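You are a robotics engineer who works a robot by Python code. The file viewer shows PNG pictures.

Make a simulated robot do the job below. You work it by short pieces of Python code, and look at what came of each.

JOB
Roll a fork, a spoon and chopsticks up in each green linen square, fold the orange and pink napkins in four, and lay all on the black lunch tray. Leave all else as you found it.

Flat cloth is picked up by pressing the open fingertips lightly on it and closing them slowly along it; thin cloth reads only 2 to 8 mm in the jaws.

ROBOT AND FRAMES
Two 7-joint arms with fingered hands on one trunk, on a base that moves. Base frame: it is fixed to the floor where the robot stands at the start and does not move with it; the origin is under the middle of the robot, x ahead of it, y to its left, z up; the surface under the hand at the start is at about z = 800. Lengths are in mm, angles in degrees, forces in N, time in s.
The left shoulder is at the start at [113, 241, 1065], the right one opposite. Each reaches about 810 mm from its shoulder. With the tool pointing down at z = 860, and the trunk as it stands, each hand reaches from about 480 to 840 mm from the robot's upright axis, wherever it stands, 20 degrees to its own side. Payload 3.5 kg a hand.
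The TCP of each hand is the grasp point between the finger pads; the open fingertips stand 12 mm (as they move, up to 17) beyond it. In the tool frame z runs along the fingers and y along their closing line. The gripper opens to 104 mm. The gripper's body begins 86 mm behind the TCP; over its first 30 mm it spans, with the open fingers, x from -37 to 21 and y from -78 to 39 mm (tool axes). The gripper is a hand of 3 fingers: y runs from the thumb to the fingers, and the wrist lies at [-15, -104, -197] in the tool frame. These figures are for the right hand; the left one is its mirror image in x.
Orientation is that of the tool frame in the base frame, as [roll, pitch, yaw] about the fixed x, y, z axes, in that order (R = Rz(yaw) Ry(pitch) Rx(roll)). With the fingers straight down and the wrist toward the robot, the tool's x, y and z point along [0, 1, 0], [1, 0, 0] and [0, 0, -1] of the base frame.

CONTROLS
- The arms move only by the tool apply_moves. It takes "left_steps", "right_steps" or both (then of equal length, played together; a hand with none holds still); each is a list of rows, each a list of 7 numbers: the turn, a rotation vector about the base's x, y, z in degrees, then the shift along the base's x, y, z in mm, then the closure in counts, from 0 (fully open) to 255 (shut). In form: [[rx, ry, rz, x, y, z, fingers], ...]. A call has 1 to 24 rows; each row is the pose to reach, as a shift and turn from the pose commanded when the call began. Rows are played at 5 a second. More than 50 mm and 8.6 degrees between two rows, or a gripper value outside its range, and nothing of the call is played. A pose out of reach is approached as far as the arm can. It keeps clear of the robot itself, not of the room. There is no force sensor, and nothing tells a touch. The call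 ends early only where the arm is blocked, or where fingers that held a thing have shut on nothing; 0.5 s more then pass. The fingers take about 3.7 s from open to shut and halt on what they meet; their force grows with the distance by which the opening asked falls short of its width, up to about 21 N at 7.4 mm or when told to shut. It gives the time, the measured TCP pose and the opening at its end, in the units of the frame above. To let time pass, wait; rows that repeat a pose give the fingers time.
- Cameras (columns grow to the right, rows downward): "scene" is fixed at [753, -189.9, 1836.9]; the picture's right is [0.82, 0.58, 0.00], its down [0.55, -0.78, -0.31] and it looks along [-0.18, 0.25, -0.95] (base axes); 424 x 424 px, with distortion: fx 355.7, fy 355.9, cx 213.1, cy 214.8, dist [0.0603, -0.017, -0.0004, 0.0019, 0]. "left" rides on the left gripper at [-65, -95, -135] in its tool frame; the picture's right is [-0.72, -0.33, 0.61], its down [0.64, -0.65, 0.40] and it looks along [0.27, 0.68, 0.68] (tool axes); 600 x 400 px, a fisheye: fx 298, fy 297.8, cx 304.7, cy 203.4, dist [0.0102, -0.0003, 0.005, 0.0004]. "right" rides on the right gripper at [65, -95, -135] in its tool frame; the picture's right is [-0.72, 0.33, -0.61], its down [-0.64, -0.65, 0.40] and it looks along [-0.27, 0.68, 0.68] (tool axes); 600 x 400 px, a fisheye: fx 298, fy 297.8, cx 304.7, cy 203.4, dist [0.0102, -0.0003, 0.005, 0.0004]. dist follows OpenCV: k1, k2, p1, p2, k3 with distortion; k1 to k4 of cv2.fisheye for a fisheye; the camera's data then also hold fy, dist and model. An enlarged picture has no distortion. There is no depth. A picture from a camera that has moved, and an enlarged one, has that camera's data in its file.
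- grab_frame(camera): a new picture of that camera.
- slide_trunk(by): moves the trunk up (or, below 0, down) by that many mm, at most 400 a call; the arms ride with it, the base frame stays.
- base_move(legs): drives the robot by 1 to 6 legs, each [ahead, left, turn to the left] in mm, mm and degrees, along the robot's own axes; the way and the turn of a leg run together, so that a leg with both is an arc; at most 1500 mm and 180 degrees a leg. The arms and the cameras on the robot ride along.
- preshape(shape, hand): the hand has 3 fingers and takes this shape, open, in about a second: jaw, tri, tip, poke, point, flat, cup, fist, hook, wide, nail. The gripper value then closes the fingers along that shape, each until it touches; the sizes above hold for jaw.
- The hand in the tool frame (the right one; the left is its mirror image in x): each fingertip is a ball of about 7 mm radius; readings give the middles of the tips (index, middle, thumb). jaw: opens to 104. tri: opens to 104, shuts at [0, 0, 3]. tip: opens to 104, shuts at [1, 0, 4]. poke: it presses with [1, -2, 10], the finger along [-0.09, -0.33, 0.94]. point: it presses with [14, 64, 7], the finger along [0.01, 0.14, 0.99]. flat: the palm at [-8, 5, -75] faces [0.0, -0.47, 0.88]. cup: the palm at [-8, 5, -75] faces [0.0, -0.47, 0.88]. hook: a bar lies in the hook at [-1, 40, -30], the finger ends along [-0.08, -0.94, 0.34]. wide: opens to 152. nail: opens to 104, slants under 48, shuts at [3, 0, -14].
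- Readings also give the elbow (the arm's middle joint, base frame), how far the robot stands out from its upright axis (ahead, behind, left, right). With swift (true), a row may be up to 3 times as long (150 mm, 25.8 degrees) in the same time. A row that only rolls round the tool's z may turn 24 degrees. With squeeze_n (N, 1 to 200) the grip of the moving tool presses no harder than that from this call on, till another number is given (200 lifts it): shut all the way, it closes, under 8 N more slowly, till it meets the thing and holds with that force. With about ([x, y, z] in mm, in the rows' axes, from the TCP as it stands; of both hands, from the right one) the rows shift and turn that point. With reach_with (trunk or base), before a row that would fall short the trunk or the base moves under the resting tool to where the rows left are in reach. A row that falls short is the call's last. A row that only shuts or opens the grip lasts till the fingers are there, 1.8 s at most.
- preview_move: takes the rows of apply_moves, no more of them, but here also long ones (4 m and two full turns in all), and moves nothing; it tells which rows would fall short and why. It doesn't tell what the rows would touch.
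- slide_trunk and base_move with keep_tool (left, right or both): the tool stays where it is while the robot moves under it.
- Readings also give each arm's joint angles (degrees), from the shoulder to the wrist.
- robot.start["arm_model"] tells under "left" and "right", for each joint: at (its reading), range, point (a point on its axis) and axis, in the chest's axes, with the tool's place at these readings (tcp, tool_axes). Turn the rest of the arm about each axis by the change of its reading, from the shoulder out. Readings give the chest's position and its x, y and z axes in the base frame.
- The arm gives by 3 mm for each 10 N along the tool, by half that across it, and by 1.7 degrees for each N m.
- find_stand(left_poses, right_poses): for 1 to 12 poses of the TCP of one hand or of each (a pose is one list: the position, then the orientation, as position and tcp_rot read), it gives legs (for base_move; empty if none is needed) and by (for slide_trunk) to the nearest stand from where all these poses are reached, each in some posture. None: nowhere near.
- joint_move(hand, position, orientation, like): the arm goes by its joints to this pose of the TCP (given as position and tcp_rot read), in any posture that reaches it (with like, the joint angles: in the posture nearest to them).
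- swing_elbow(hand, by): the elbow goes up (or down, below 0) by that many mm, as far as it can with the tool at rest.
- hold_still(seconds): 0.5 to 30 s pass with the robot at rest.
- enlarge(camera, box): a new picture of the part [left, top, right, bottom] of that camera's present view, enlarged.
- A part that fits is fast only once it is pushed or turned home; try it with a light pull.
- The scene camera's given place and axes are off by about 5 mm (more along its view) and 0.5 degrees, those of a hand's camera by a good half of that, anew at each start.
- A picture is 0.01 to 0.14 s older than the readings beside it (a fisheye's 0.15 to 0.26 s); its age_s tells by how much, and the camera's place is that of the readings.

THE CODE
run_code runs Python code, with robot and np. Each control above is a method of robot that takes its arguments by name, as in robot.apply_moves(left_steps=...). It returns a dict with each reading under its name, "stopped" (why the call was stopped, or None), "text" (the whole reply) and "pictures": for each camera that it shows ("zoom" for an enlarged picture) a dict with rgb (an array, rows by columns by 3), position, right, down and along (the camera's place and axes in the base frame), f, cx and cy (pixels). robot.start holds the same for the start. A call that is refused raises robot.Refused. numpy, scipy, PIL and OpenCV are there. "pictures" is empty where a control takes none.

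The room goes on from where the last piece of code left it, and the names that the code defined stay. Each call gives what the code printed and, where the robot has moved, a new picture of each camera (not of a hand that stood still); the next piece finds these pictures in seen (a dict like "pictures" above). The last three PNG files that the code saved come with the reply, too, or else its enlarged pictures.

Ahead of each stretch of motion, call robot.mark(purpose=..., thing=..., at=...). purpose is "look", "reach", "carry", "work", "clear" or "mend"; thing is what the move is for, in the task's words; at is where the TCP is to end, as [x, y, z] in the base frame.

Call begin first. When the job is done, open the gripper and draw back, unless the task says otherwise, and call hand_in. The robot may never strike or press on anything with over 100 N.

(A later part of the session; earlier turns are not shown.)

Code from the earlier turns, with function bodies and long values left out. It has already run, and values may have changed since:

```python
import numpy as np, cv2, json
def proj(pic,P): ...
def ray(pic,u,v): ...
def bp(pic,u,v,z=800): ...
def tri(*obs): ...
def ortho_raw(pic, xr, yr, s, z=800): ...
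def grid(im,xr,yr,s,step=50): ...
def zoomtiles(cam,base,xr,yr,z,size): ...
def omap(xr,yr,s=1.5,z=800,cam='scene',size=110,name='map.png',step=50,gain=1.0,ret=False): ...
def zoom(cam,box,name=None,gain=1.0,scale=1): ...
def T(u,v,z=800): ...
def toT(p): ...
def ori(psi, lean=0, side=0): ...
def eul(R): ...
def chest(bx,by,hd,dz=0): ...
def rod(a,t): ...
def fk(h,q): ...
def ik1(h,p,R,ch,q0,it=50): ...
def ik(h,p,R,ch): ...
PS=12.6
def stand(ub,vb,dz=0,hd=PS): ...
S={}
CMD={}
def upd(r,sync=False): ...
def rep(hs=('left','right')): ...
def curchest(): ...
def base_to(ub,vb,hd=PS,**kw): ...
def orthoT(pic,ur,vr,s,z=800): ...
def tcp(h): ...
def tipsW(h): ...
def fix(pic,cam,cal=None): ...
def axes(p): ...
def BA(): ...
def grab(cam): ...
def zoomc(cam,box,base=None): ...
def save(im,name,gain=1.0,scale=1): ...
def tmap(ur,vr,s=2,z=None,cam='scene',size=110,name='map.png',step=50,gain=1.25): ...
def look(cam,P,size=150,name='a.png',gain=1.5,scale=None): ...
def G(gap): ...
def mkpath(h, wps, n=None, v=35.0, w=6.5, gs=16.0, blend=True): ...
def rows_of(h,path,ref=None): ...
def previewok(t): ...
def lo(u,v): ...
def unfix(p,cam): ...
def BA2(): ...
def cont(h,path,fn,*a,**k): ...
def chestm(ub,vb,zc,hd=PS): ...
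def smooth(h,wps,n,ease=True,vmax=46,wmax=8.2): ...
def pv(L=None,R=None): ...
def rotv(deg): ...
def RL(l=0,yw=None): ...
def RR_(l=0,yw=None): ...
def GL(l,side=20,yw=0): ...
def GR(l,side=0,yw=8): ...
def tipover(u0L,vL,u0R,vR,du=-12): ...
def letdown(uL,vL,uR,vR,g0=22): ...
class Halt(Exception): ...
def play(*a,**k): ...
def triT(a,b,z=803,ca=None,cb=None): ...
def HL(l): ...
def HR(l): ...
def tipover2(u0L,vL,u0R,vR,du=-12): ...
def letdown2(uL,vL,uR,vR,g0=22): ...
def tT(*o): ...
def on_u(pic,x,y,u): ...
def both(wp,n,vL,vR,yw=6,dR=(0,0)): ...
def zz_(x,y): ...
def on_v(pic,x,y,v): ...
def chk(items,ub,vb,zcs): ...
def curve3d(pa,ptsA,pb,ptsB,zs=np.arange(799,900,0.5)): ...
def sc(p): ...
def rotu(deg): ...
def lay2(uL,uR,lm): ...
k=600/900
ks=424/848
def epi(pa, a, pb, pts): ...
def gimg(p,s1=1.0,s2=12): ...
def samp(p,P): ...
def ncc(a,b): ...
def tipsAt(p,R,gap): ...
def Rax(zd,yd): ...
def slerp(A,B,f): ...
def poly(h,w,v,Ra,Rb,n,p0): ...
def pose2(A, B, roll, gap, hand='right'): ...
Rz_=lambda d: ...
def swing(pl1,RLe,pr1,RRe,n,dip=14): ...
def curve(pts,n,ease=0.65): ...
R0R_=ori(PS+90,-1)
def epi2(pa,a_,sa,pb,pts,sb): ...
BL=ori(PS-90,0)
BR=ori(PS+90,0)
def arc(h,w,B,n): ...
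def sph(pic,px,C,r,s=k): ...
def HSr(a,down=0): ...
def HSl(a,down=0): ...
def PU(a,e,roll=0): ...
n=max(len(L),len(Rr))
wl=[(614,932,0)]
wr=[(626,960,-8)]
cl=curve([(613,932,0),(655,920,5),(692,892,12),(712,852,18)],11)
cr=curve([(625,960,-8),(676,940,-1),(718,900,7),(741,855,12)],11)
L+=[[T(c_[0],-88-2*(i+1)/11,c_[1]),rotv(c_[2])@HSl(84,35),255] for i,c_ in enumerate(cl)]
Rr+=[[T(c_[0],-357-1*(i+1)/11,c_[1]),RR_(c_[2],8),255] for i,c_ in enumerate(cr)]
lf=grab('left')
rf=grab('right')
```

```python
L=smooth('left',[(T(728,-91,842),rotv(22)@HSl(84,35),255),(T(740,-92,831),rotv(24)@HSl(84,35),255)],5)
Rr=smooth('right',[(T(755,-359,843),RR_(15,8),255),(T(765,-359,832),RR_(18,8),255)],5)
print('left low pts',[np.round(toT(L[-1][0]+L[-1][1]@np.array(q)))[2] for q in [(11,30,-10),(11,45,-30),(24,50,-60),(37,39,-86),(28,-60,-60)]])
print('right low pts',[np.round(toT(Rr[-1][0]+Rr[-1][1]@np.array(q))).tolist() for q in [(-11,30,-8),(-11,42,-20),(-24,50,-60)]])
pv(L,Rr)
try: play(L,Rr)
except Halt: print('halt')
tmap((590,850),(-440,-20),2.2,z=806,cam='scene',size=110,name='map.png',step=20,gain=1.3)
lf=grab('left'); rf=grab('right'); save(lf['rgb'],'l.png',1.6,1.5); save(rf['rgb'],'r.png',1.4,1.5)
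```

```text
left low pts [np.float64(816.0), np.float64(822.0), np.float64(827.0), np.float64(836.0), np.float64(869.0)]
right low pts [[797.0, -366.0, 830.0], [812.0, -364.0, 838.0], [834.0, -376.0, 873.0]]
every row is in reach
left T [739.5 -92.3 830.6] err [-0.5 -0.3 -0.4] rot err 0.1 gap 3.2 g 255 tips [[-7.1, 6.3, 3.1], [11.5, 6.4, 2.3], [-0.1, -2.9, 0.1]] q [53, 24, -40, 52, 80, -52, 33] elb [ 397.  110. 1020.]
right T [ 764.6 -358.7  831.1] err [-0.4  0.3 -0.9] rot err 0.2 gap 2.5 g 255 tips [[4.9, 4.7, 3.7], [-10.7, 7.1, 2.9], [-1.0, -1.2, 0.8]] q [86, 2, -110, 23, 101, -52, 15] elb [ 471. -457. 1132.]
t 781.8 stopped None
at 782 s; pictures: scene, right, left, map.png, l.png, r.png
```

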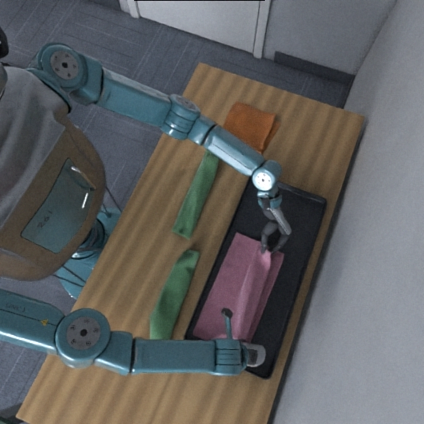

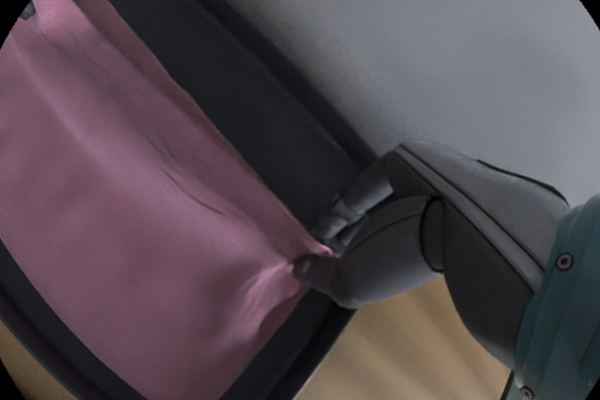

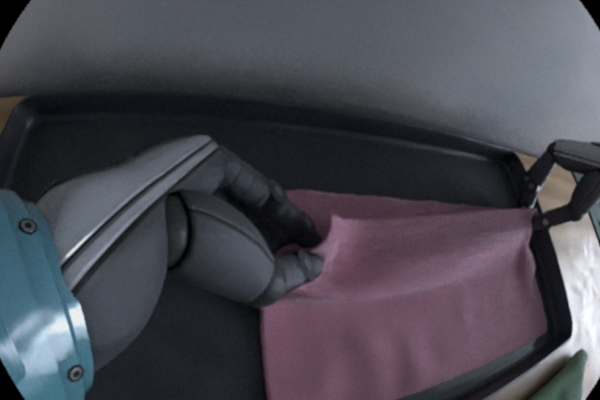

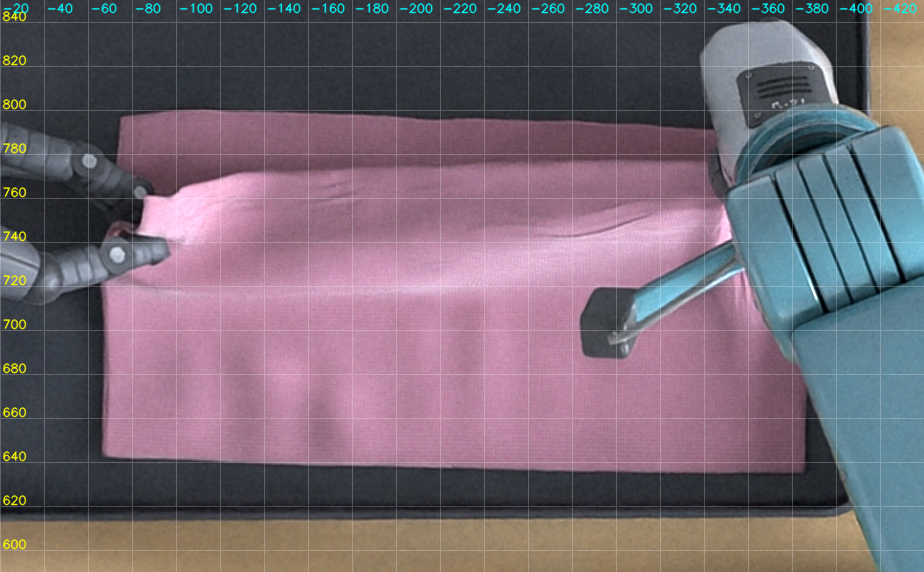

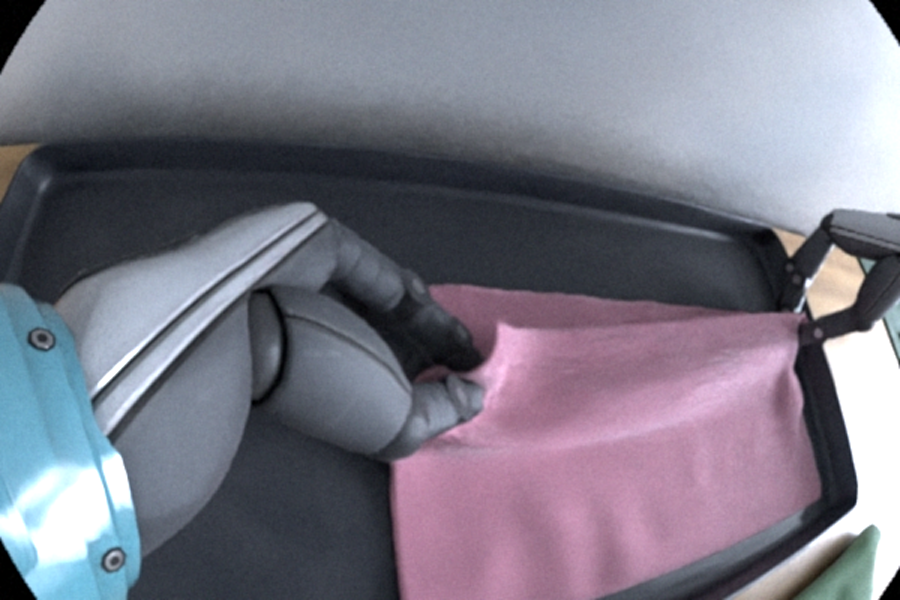

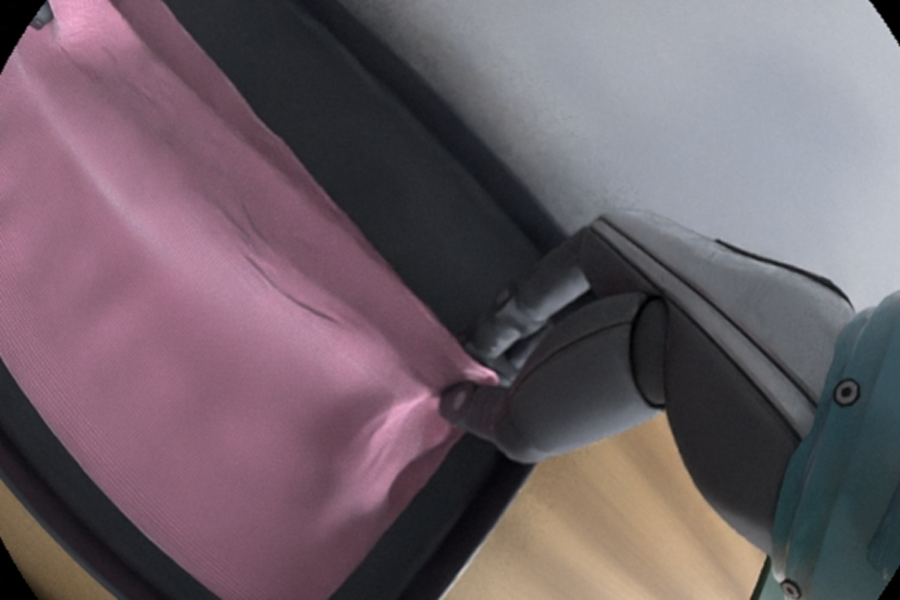

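```python
RLc=CMD['left'][1]
L=mkpath('left',[(T(744,-91,832),None,G(14),3),(T(748,-76,838),None,G(28),3),(T(748,-35,870),rotv(8)@HSl(84,35),G(38),3)])
Rr=mkpath('right',[(T(768,-359,833),RR_(15,8),G(14),3),(T(770,-361,846),RR_(10,8),G(28),3),(T(750,-358,890),RR_(0,14),G(38),3)])
pv(L,Rr)
robot.mark(purpose='clear',thing='pink napkin',at=[float(x) for x in Rr[-1][0]])
try: play(L,Rr)
except Halt: print('halt')
tmap((590,850),(-440,-20),2.2,z=806,cam='scene',size=110,name='map.png',step=20,gain=1.3)
lf=grab('left'); rf=grab('right'); save(lf['rgb'],'l.png',1.6,1.5); save(rf['rgb'],'r.png',1.4,1.5)
for vb in (-235,-280,-330):
  for sd in (0,-15,-25):
    print(vb,sd)
    chk([('right',T(657,-85,812),BR),('left',T(765,-85,835),rotv(sd)@ori(PS-90,-20)),('left',T(765,-225,945),rotv(sd)@BL),('left',T(765,-345,835),rotv(sd)@rotu(10)@BL),('right',T(657,-345,835),rotu(15)@BR)],118,vb,[1150,1090])
```

```text
every row is in reach
left T [747.5 -34.7 869.6] err [-0.5  0.3 -0.4] rot err 0.2 gap 37.4 g 162 tips [[-6.5, 25.4, 3.4], [11.1, 25.0, 4.2], [0.0, -26.4, 3.1]] q [47, 32, -33, 64, 84, -46, 22] elb [ 364.  153. 1011.]
right T [ 749.7 -358.1  889.6] err [-0.3 -0.1 -0.4] rot err 0.2 gap 38.2 g 162 tips [[6.4, 25.7, 4.1], [-11.0, 25.7, 4.3], [0.4, -26.8, 3.5]] q [103, 22, -123, 75, 69, -36, 59] elb [ 466. -564. 1212.]
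t 784.2 stopped None
-235 0
1150 r:e0/m11j2 l:e19/m17j4 l:e5/m10j4 l:e67/m0j2 r:e0/m44j6
1090 r:e0/m17j2 l:e0/m29j6 l:e0/m24j2 l:e53/m0j2 r:e0/m44j6
-235 -15
1150 r:e0/m11j2 l:e0/m38j4 l:e0/m34j2 l:e16/m0j2 r:e0/m44j6
1090 r:e0/m17j2 l:e0/m40j6 l:e0/m37j2 l:e0/m8j2 r:e0/m44j6
-235 -25
1150 r:e0/m11j2 l:e0/m46j6 l:e0/m40j2 l:e0/m10j2 r:e0/m44j6
1090 r:e0/m17j2 l:e0/m47j6 l:e0/m42j2 l:e0/m17j2 r:e0/m44j6
-280 0
1150 r:e33/m0j2 l:e25/m6j4 l:e0/m20j4 l:e46/m3j2 r:e0/m48j6
1090 r:e0/m7j2 l:e0/m24j6 l:e0/m30j6 l:e21/m3j2 r:e0/m47j6
-280 -15
1150 r:e33/m0j2 l:e0/m31j4 l:e0/m40j2 l:e0/m10j2 r:e0/m48j6
1090 r:e0/m7j2 l:e0/m35j6 l:e0/m42j6 l:e0/m20j2 r:e0/m47j6
-280 -25
1150 r:e33/m0j2 l:e0/m41j6 l:e0/m46j2 l:e0/m21j2 r:e0/m48j6
1090 r:e0/m7j2 l:e0/m42j6 l:e0/m49j2 l:e0/m26j2 r:e0/m47j6
-330 0
1150 r:e48/m0j2 l:e37/m18j4 l:e0/m28j4 l:e29/m6j4 r:e0/m45j2
1090 r:e82/m0j2 l:e6/m12j4 l:e0/m28j6 l:e4/m9j4 r:e0/m49j2
-330 -15
1150 r:e48/m0j2 l:e2/m9j4 l:e0/m43j6 l:e0/m23j2 r:e0/m45j2
1090 r:e82/m0j2 l:e0/m30j6 l:e0/m40j6 l:e0/m29j2 r:e0/m49j2
-330 -25
1150 r:e48/m0j2 l:e0/m35j6 l:e0/m52j6 l:e0/m30j2 r:e0/m45j2
1090 r:e82/m0j2 l:e0/m36j6 l:e0/m48j6 l:e0/m34j2 r:e0/m49j2
at 784 s; pictures: scene, right, left, map.png, l.png, r.png
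```

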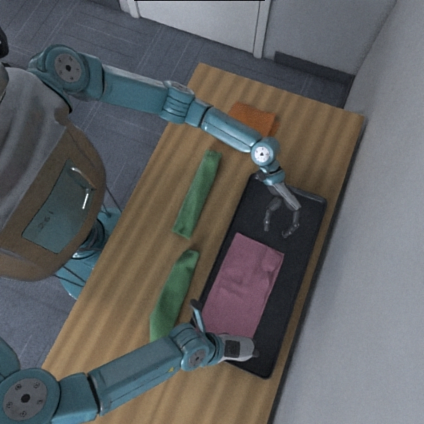

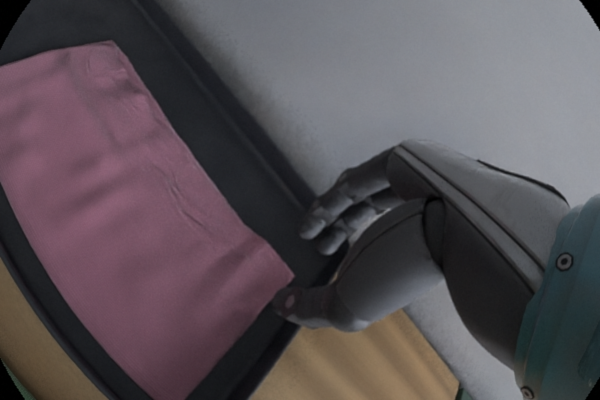

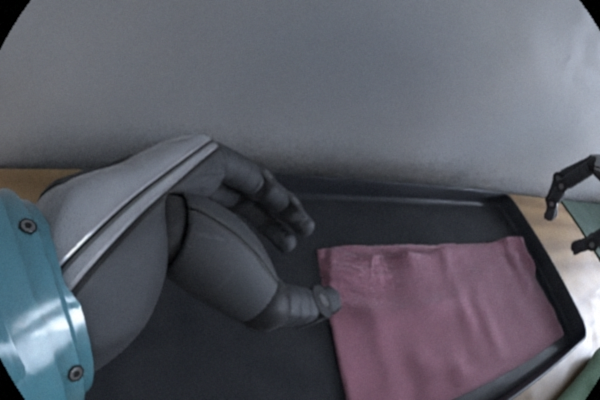

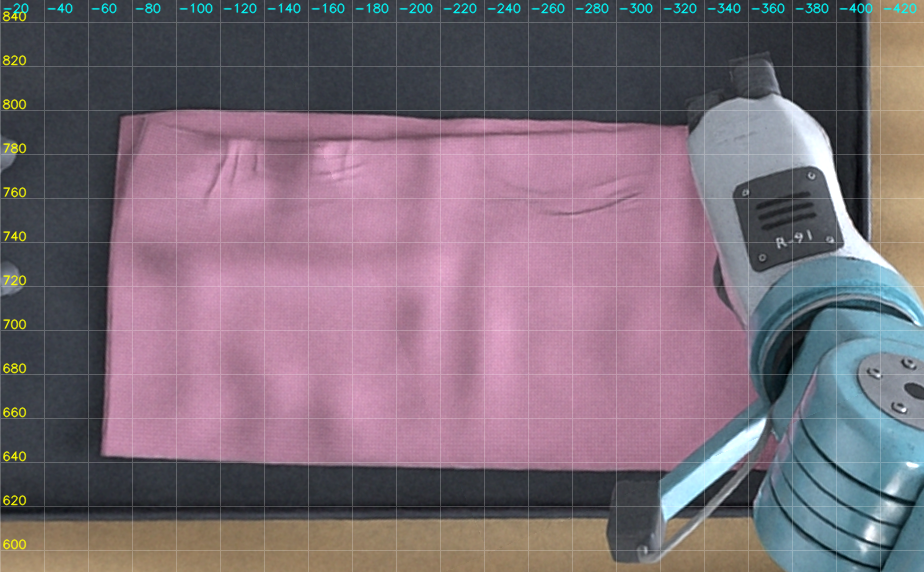

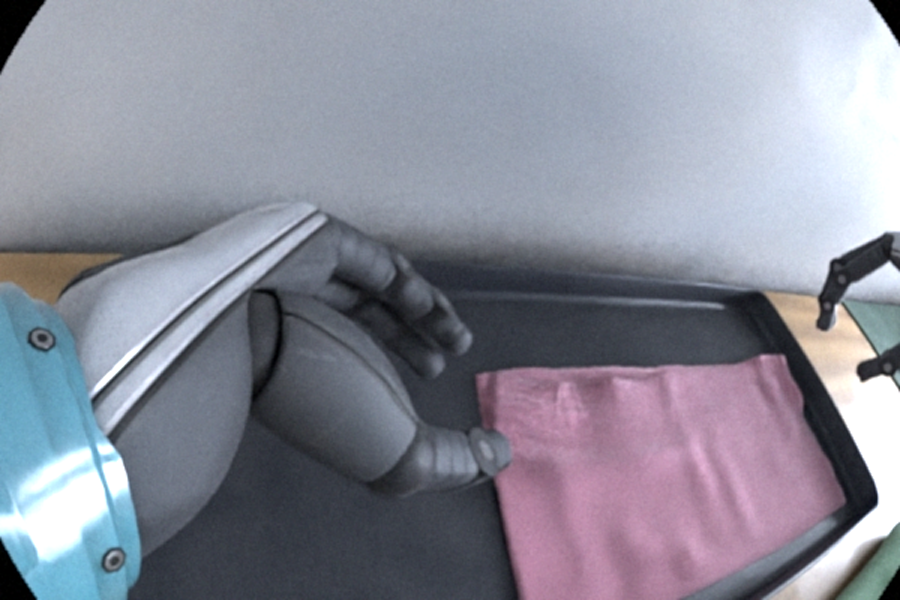

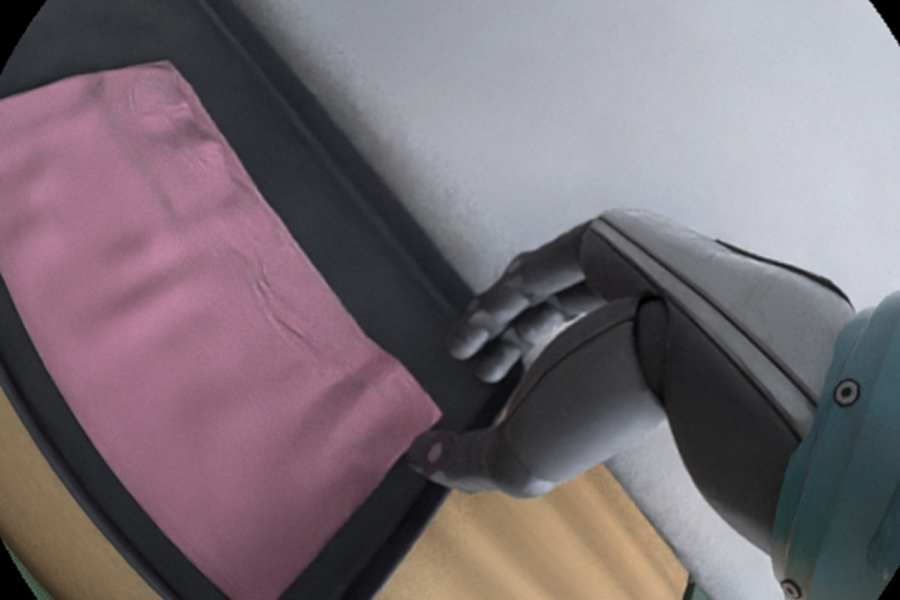

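```python
a=look('left',T(790,-80,806),70,'a.png',2.0)
b=look('right',T(790,-80,806),60,'b.png',1.5)
c=look('scene',T(790,-80,806),36,'c.png',1.5)
```

```text
at 784 s; pictures: a.png, b.png, c.png
```

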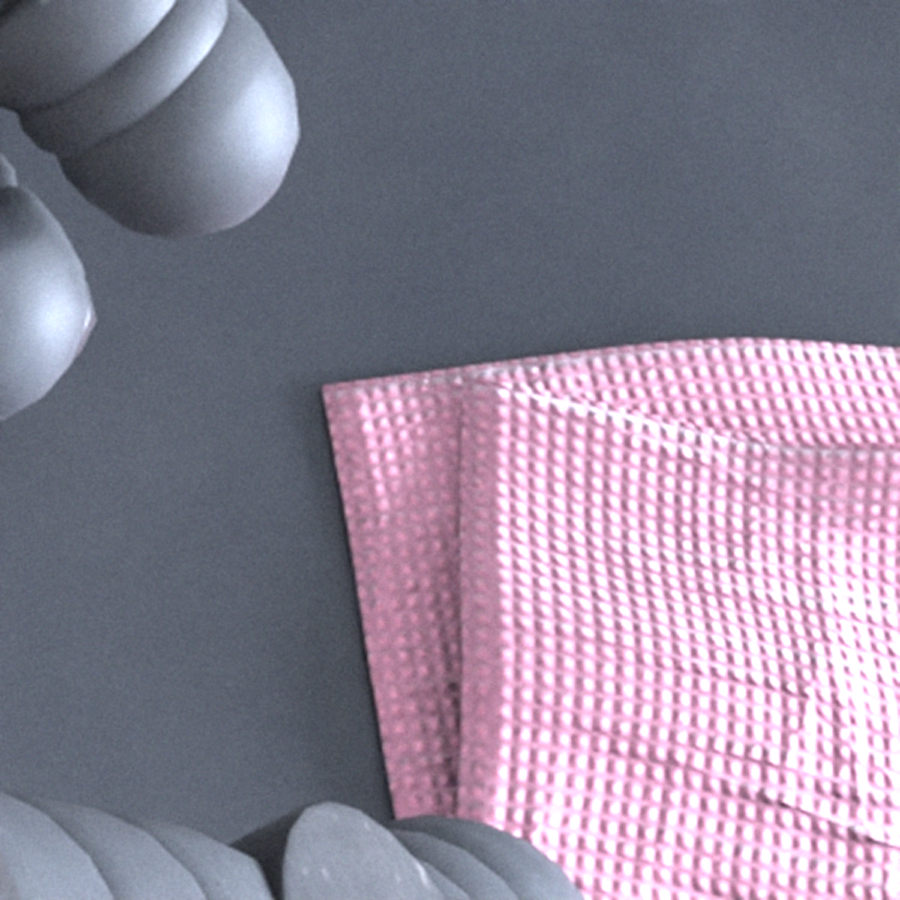

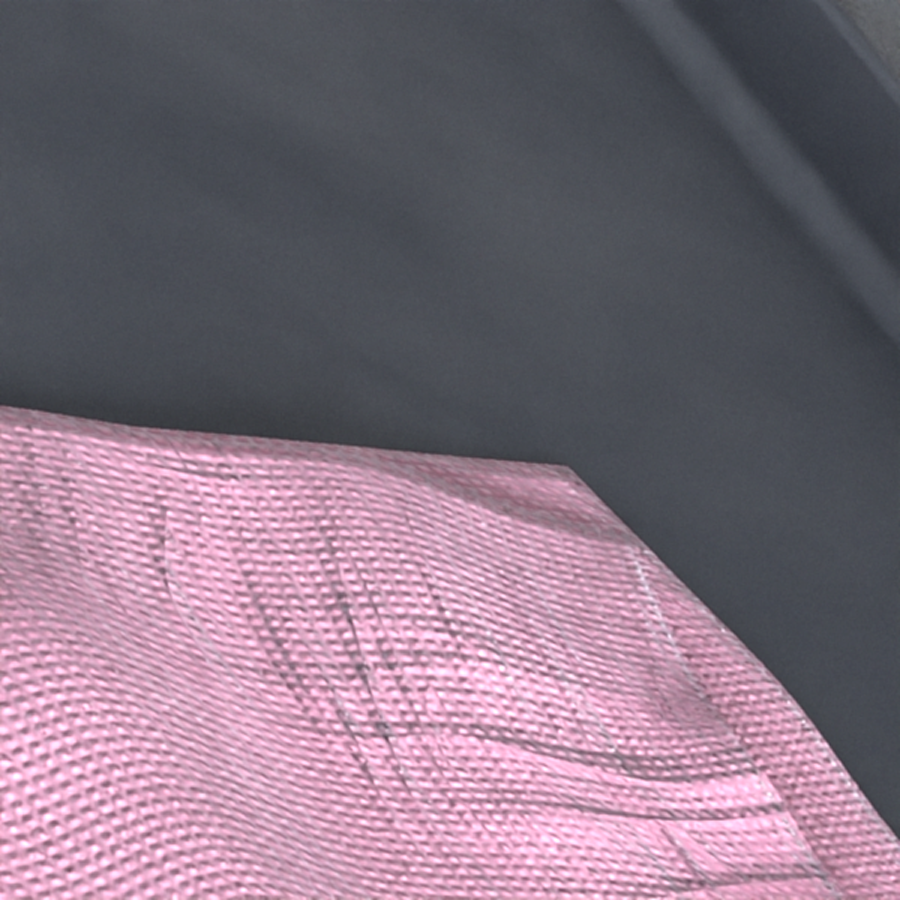

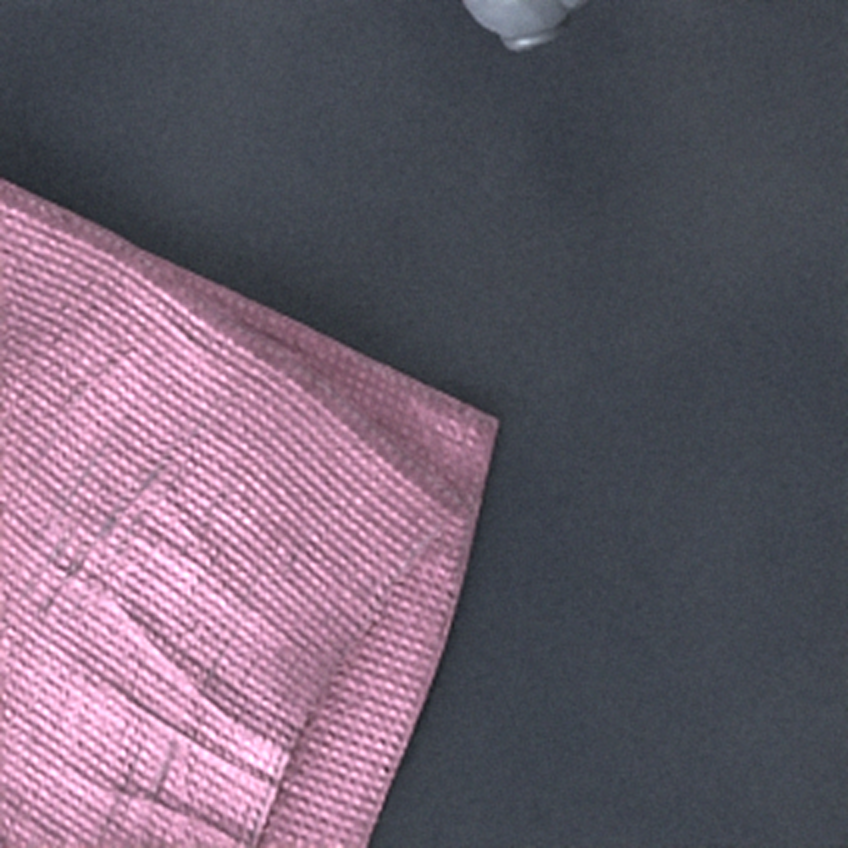

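```python
A_=(a,322*k,385*k);B_=(b,570*k,465*k);C_=(c,498*ks,420*ks)
print(tT(A_,B_),tT(A_,C_),tT(B_,C_),tT(A_,B_,C_))
print(S['right_joint angles'],np.round(toT(S['right_elbow'])))
```

```text
(array([798.7, -71.5, 804.8]), [1.9, 1.9]) (array([798. , -72.8, 801.4]), [0.6, 0.6]) (array([797.1, -75.6, 809.7]), [0.4, 0.4]) (array([798.1, -72.6, 804.9]), [1.8, 2.3, 1.7])
[102.9, 21.9, -122.9, 75.2, 68.6, -35.5, 58.6] [ 466. -564. 1212.]
at 784 s; pictures: none, as the robot has not moved
```

```python
robot.mark(purpose='reach',thing='pink napkin',at=[float(x) for x in T(660,-82,812.5)])
r=upd(robot.slide_trunk(by=-92,keep_tool='both'),True); print(r['stopped'],S['chest position'])
CMD['left'][2]=G(38); CMD['right'][2]=G(38)
RLs=rotv(-12)@ori(PS-90,-18)
Rr=smooth('right',[(T(705,-260,900),ori(PS+45,-2),G(40)),(T(668,-130,880),ori(PS+80,-1),G(40)),(T(660,-82,845),R0R_,G(40))],15)
L=smooth('left',[(T(755,5,885),slerp(CMD['left'][1],RLs,0.6),G(40)),(T(752,10,872),RLs,G(44))],len(Rr))
n=max(len(L),len(Rr)); L+=[L[-1]]*(n-len(L)); Rr+=[Rr[-1]]*(n-len(Rr)); print(n)
pv(L,Rr)
```

```text
None [234.8, -186.6, 1111.1]
19
every row is in reach
at 786 s; pictures: scene
```

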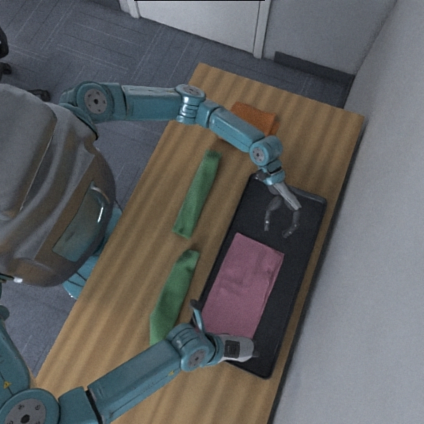

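```python
try: play(L,Rr)
except Halt: print('halt')
tmap((610,720),(-140,-20),6,z=807,cam='right',size=200,name='b.png',step=10,gain=1.3)
tmap((610,820),(-140,-20),4,z=806,cam='left',size=200,name='a.png',step=20,gain=1.6);
```

```text
left T [751.8   9.6 871.4] err [-0.2 -0.4 -0.6] rot err 0.2 gap 42.8 g 147 tips [[-6.3, 28.7, 4.4], [11.7, 29.6, 4.0], [-0.2, -29.1, 2.9]] q [74, 30, -32, 46, 97, -90, -93] elb [ 457.  144. 1003.]
right T [659.6 -81.9 844.5] err [-0.4  0.1 -0.5] rot err 0.2 gap 39.6 g 157 tips [[6.4, 27.2, 3.8], [-11.1, 26.8, 4.1], [0.4, -26.8, 3.5]] q [95, -8, -92, 49, 110, -54, -42] elb [ 500. -406. 1069.]
t 790.5 stopped None
at 790 s; pictures: scene, right, left, b.png, a.png
```

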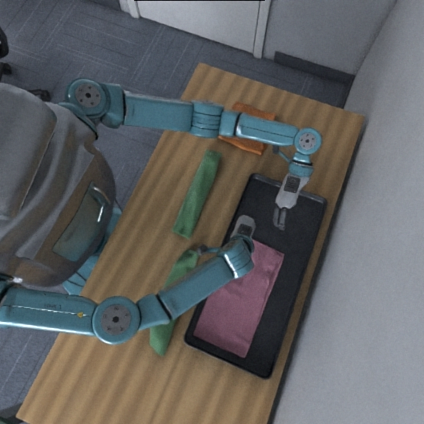

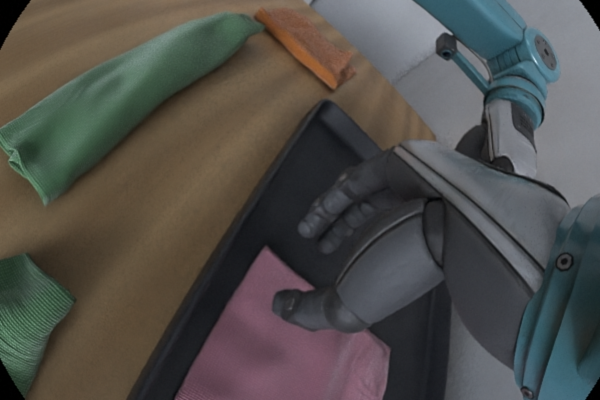

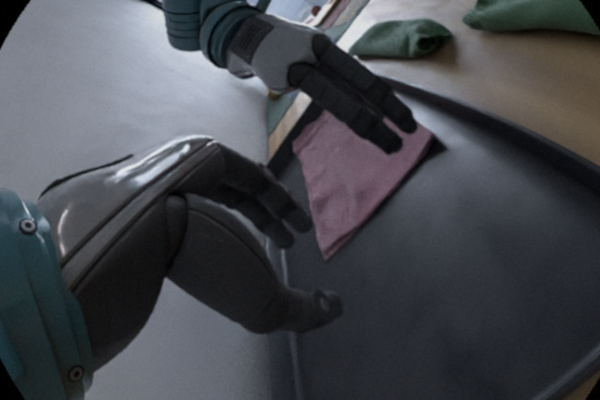

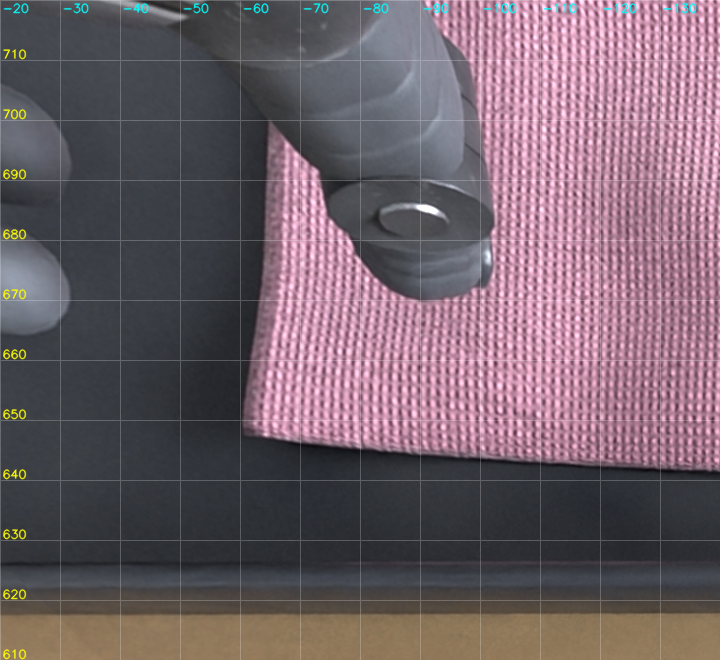

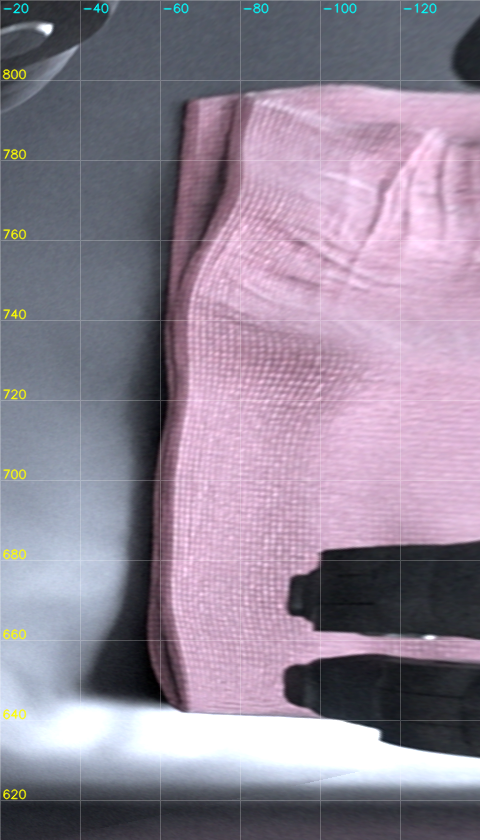

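```python
Rr=mkpath('right',[(T(662,-80,821),None,None,2),(T(662,-80,812.5),None,None,2),(None,None,255,11)])
try: play(None,Rr,squeeze_n=18)
except Halt: print('halt')
b=look('right',T(665,-80,815),170,'b.png',1.4)
a=look('left',T(690,-75,815),170,'a.png',1.8)
```

```text
right T [662.  -78.7 815. ] err [-0.   1.3  2.5] rot err 0.3 gap 6.8 g 255 tips [[5.5, 9.0, 3.0], [-10.5, 9.4, 2.7], [1.7, -6.8, 0.7]] q [91, -10, -92, 44, 109, -53, -46] elb [ 494. -395. 1050.]
t 794.8 stopped None
at 795 s; pictures: scene, right, b.png, a.png
```

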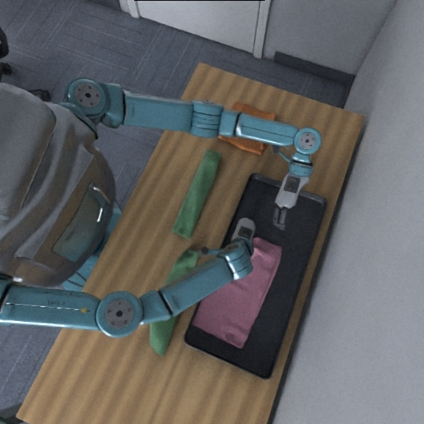

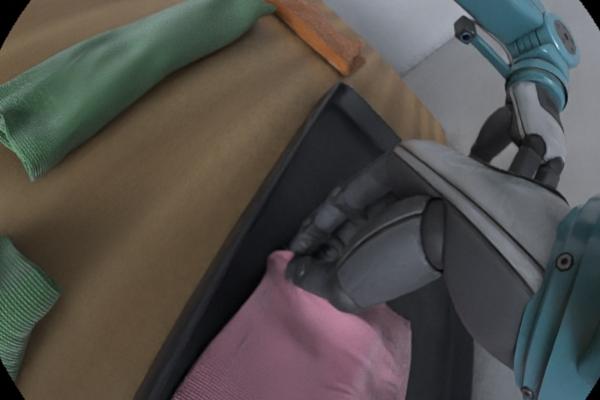

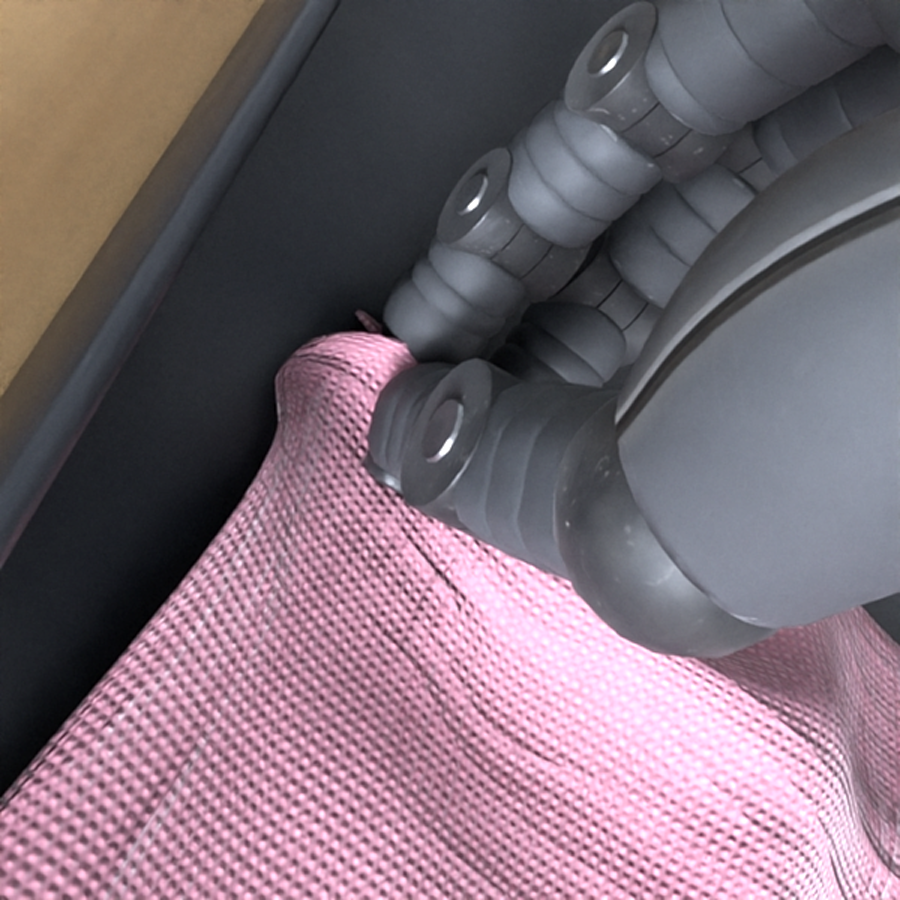

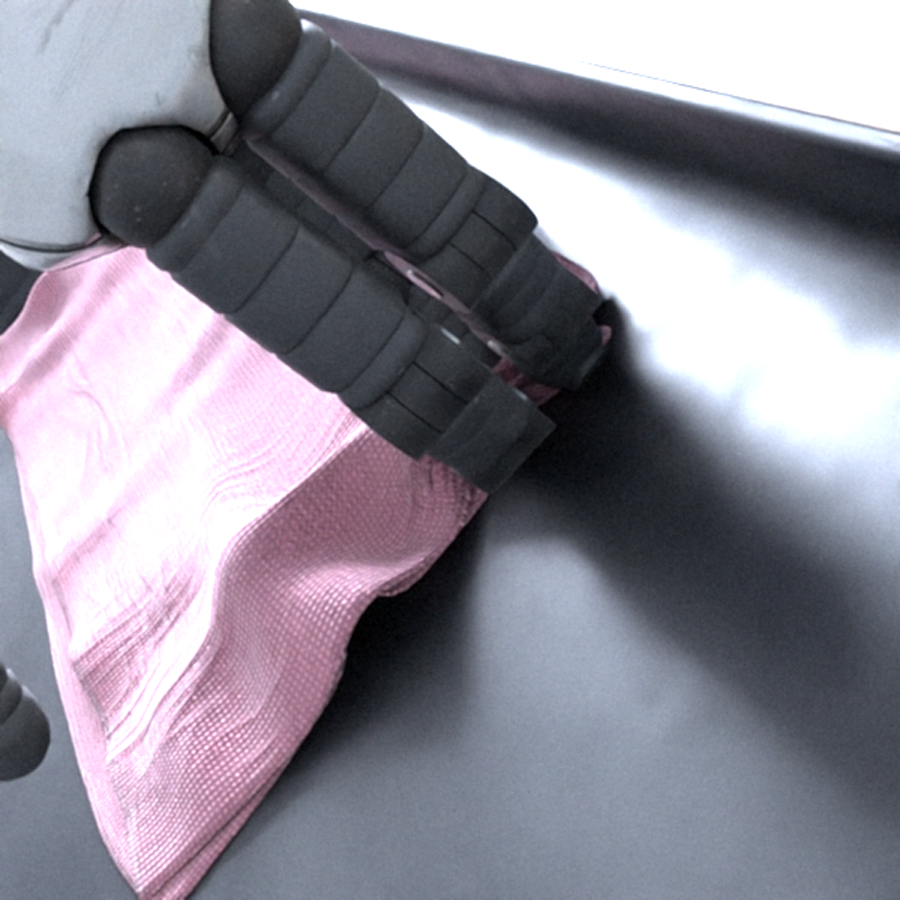

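```python
Rr=smooth('right',[(T(663,-83,835),BR,255),(T(668,-102,892),BR,255)],7)
robot.mark(purpose='work',thing='pink napkin',at=[float(x) for x in Rr[-1][0]])
try: play(None,Rr)
except Halt: print('halt')
a=look('left',T(730,-75,840),170,'a.png',2.0)
c=look('scene',T(740,-85,835),70,'c.png',1.3)
tmap((590,850),(-440,-20),2.2,z=806,cam='scene',size=110,name='map.png',step=20,gain=1.3);
```

```text
right T [ 668.3 -102.1  891.5] err [ 0.3 -0.1 -0.5] rot err 0.4 gap 5.0 g 255 tips [[5.1, 9.3, 3.2], [-12.0, 8.0, 3.2], [1.1, -6.1, 0.9]] q [100, -4, -90, 52, 111, -59, -41] elb [ 506. -423. 1096.]
t 796.6 stopped None
at 797 s; pictures: scene, right, a.png, c.png, map.png
```

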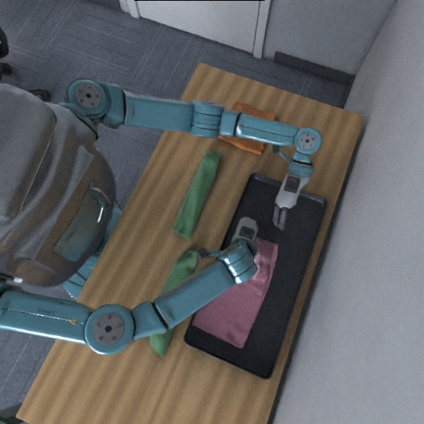

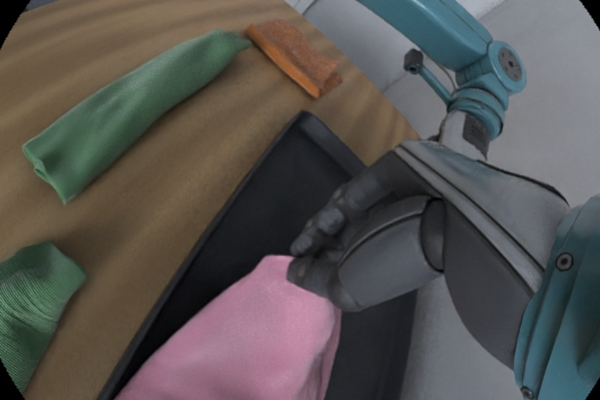

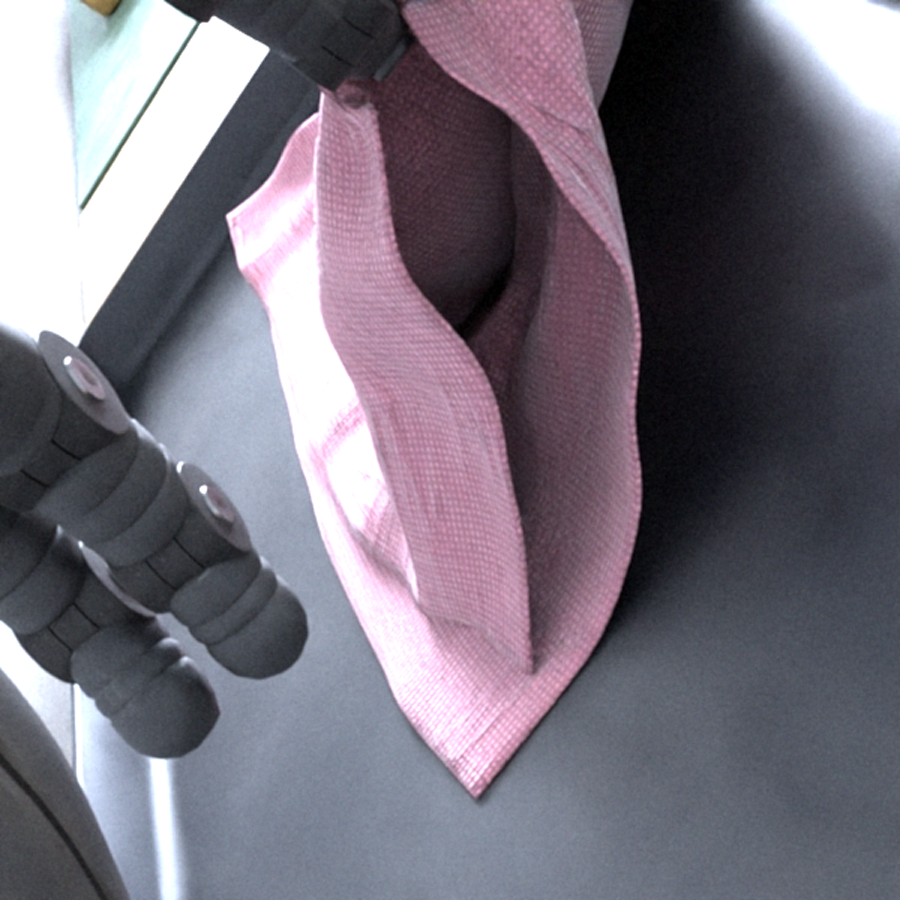

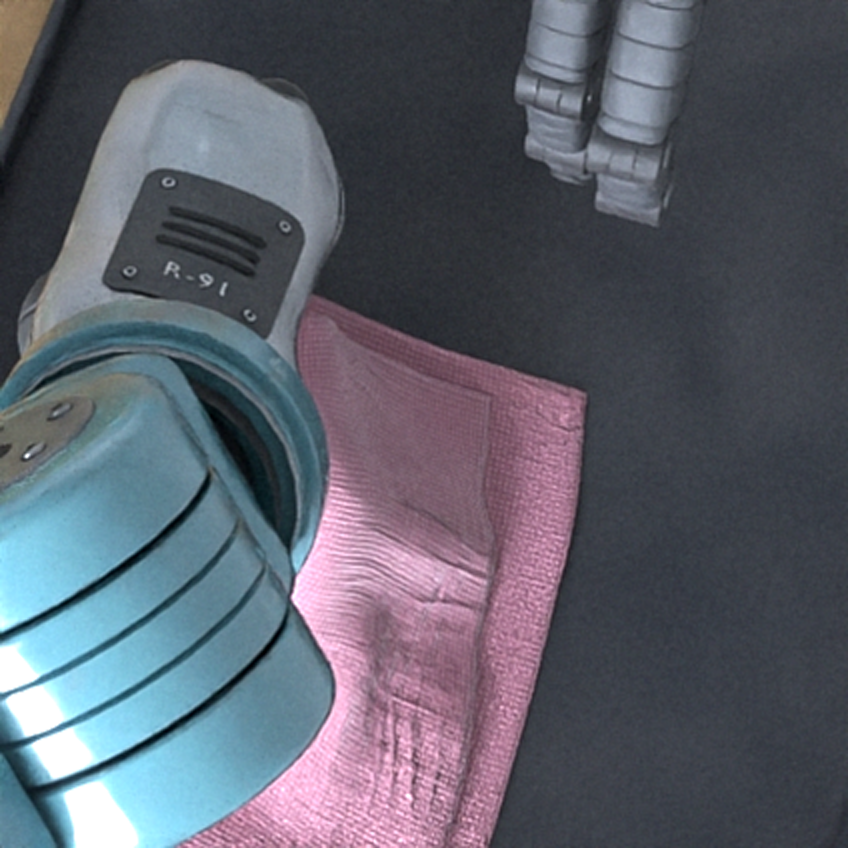

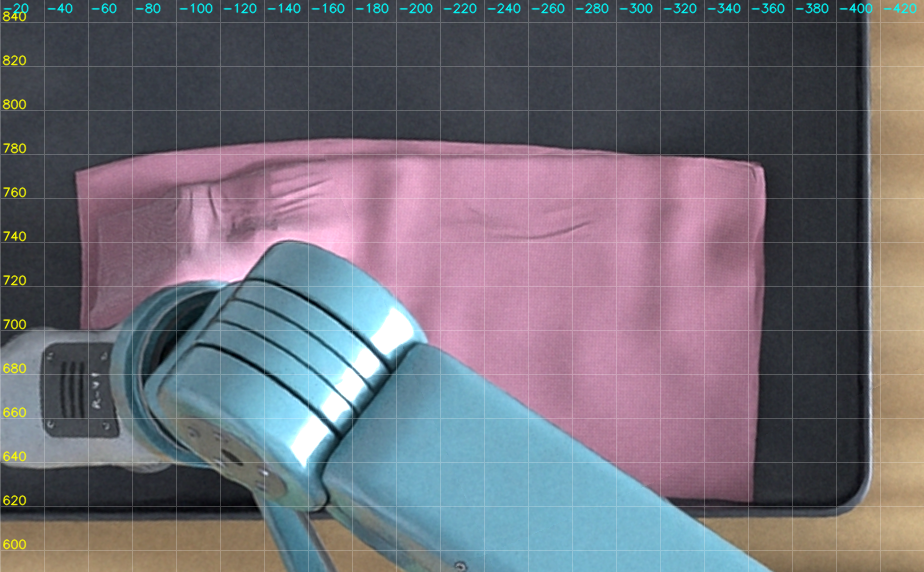

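```python
print('bot corner',tT((a,477*k,798*k),(c,586*ks,393*ks)),'top corner',tT((a,531*k,673*k),(c,491*ks,395*ks)))
eb=[(586,393),(500,368),(420,338),(370,320),(315,295)]
for p in [(520,745),(570,680),(610,620),(635,540),(640,450),(638,350)]: print('bot',p,epi2(a,p,k,c,eb,ks))
et=[(491,395),(430,380),(380,355),(330,320)]
for p in [(527,600),(520,520),(500,420),(470,350)]: print('top',p,epi2(a,p,k,c,et,ks))
```

```text
bot corner (array([772.7, -52.7, 801.5]), [0.4, 0.4]) top corner (array([750.7, -62.8, 803.5]), [0.0, 0.0])
bot (520, 745) (array([760.5, -54. , 801.3]), 0.1, array([539., 379.]))
bot (570, 680) (array([745.3, -55.1, 801.8]), 0.0, array([480., 360.]))
bot (610, 620) (array([732.2, -55.8, 803.4]), 0.0, array([430., 342.]))
bot (635, 540) (array([718.5, -57.8, 809.1]), 0.1, array([378., 323.]))
bot (640, 450) (array([705.4, -59.9, 818.6]), 0.1, array([329., 301.]))
bot (638, 350) (array([697.2, -63.2, 829. ]), 4.4, array([315., 295.]))
top (527, 600) (array([740.2, -66.6, 811.9]), 0.0, array([450., 385.]))
top (520, 520) (array([729.1, -69.5, 821.8]), 0.1, array([409., 370.]))
top (500, 420) (array([716.4, -71.6, 836.3]), 0.1, array([363., 343.]))
top (470, 350) (array([709.3, -73.1, 848.1]), 0.1, array([338., 326.]))
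at 797 s; pictures: none, as the robot has not moved
```

```python
Rr=smooth('right',[(T(685,-112,925),BR,255),(T(706,-122,958),BR,255)],7)
L=smooth('left',[(T(720,10,872),HSl(72,32),G(50))],len(Rr))
n=max(len(L),len(Rr)); L+=[L[-1]]*(n-len(L)); Rr+=[Rr[-1]]*(n-len(Rr)); print(n)
pv(L,Rr)
try: play(L,Rr)
except Halt: print('halt')
a=look('left',T(730,-90,860),230,'a.png',2.0)
b=look('right',T(730,-110,840),260,'b.png',1.3)
tmap((590,850),(-440,-20),2.2,z=806,cam='scene',size=110,name='map.png',step=20,gain=1.3);
```

```text
19
every row is in reach
left T [720.    9.1 871.8] err [ 0.  -0.9 -0.2] rot err 0.2 gap 49.0 g 132 tips [[-5.9, 30.9, 4.3], [12.2, 31.4, 3.9], [-0.1, -32.9, 2.9]] q [34, 52, -23, 102, 66, -35, 58] elb [305. 236. 934.]
right T [ 705.8 -121.7  957.4] err [-0.2  0.3 -0.6] rot err 0.3 gap 5.0 g 255 tips [[5.1, 9.3, 3.2], [-12.0, 8.0, 3.2], [1.1, -6.1, 0.9]] q [106, -10, -84, 33, 114, -71, -50] elb [ 499. -394. 1127.]
t 800.9 stopped None
at 801 s; pictures: scene, right, left, a.png, b.png, map.png
```

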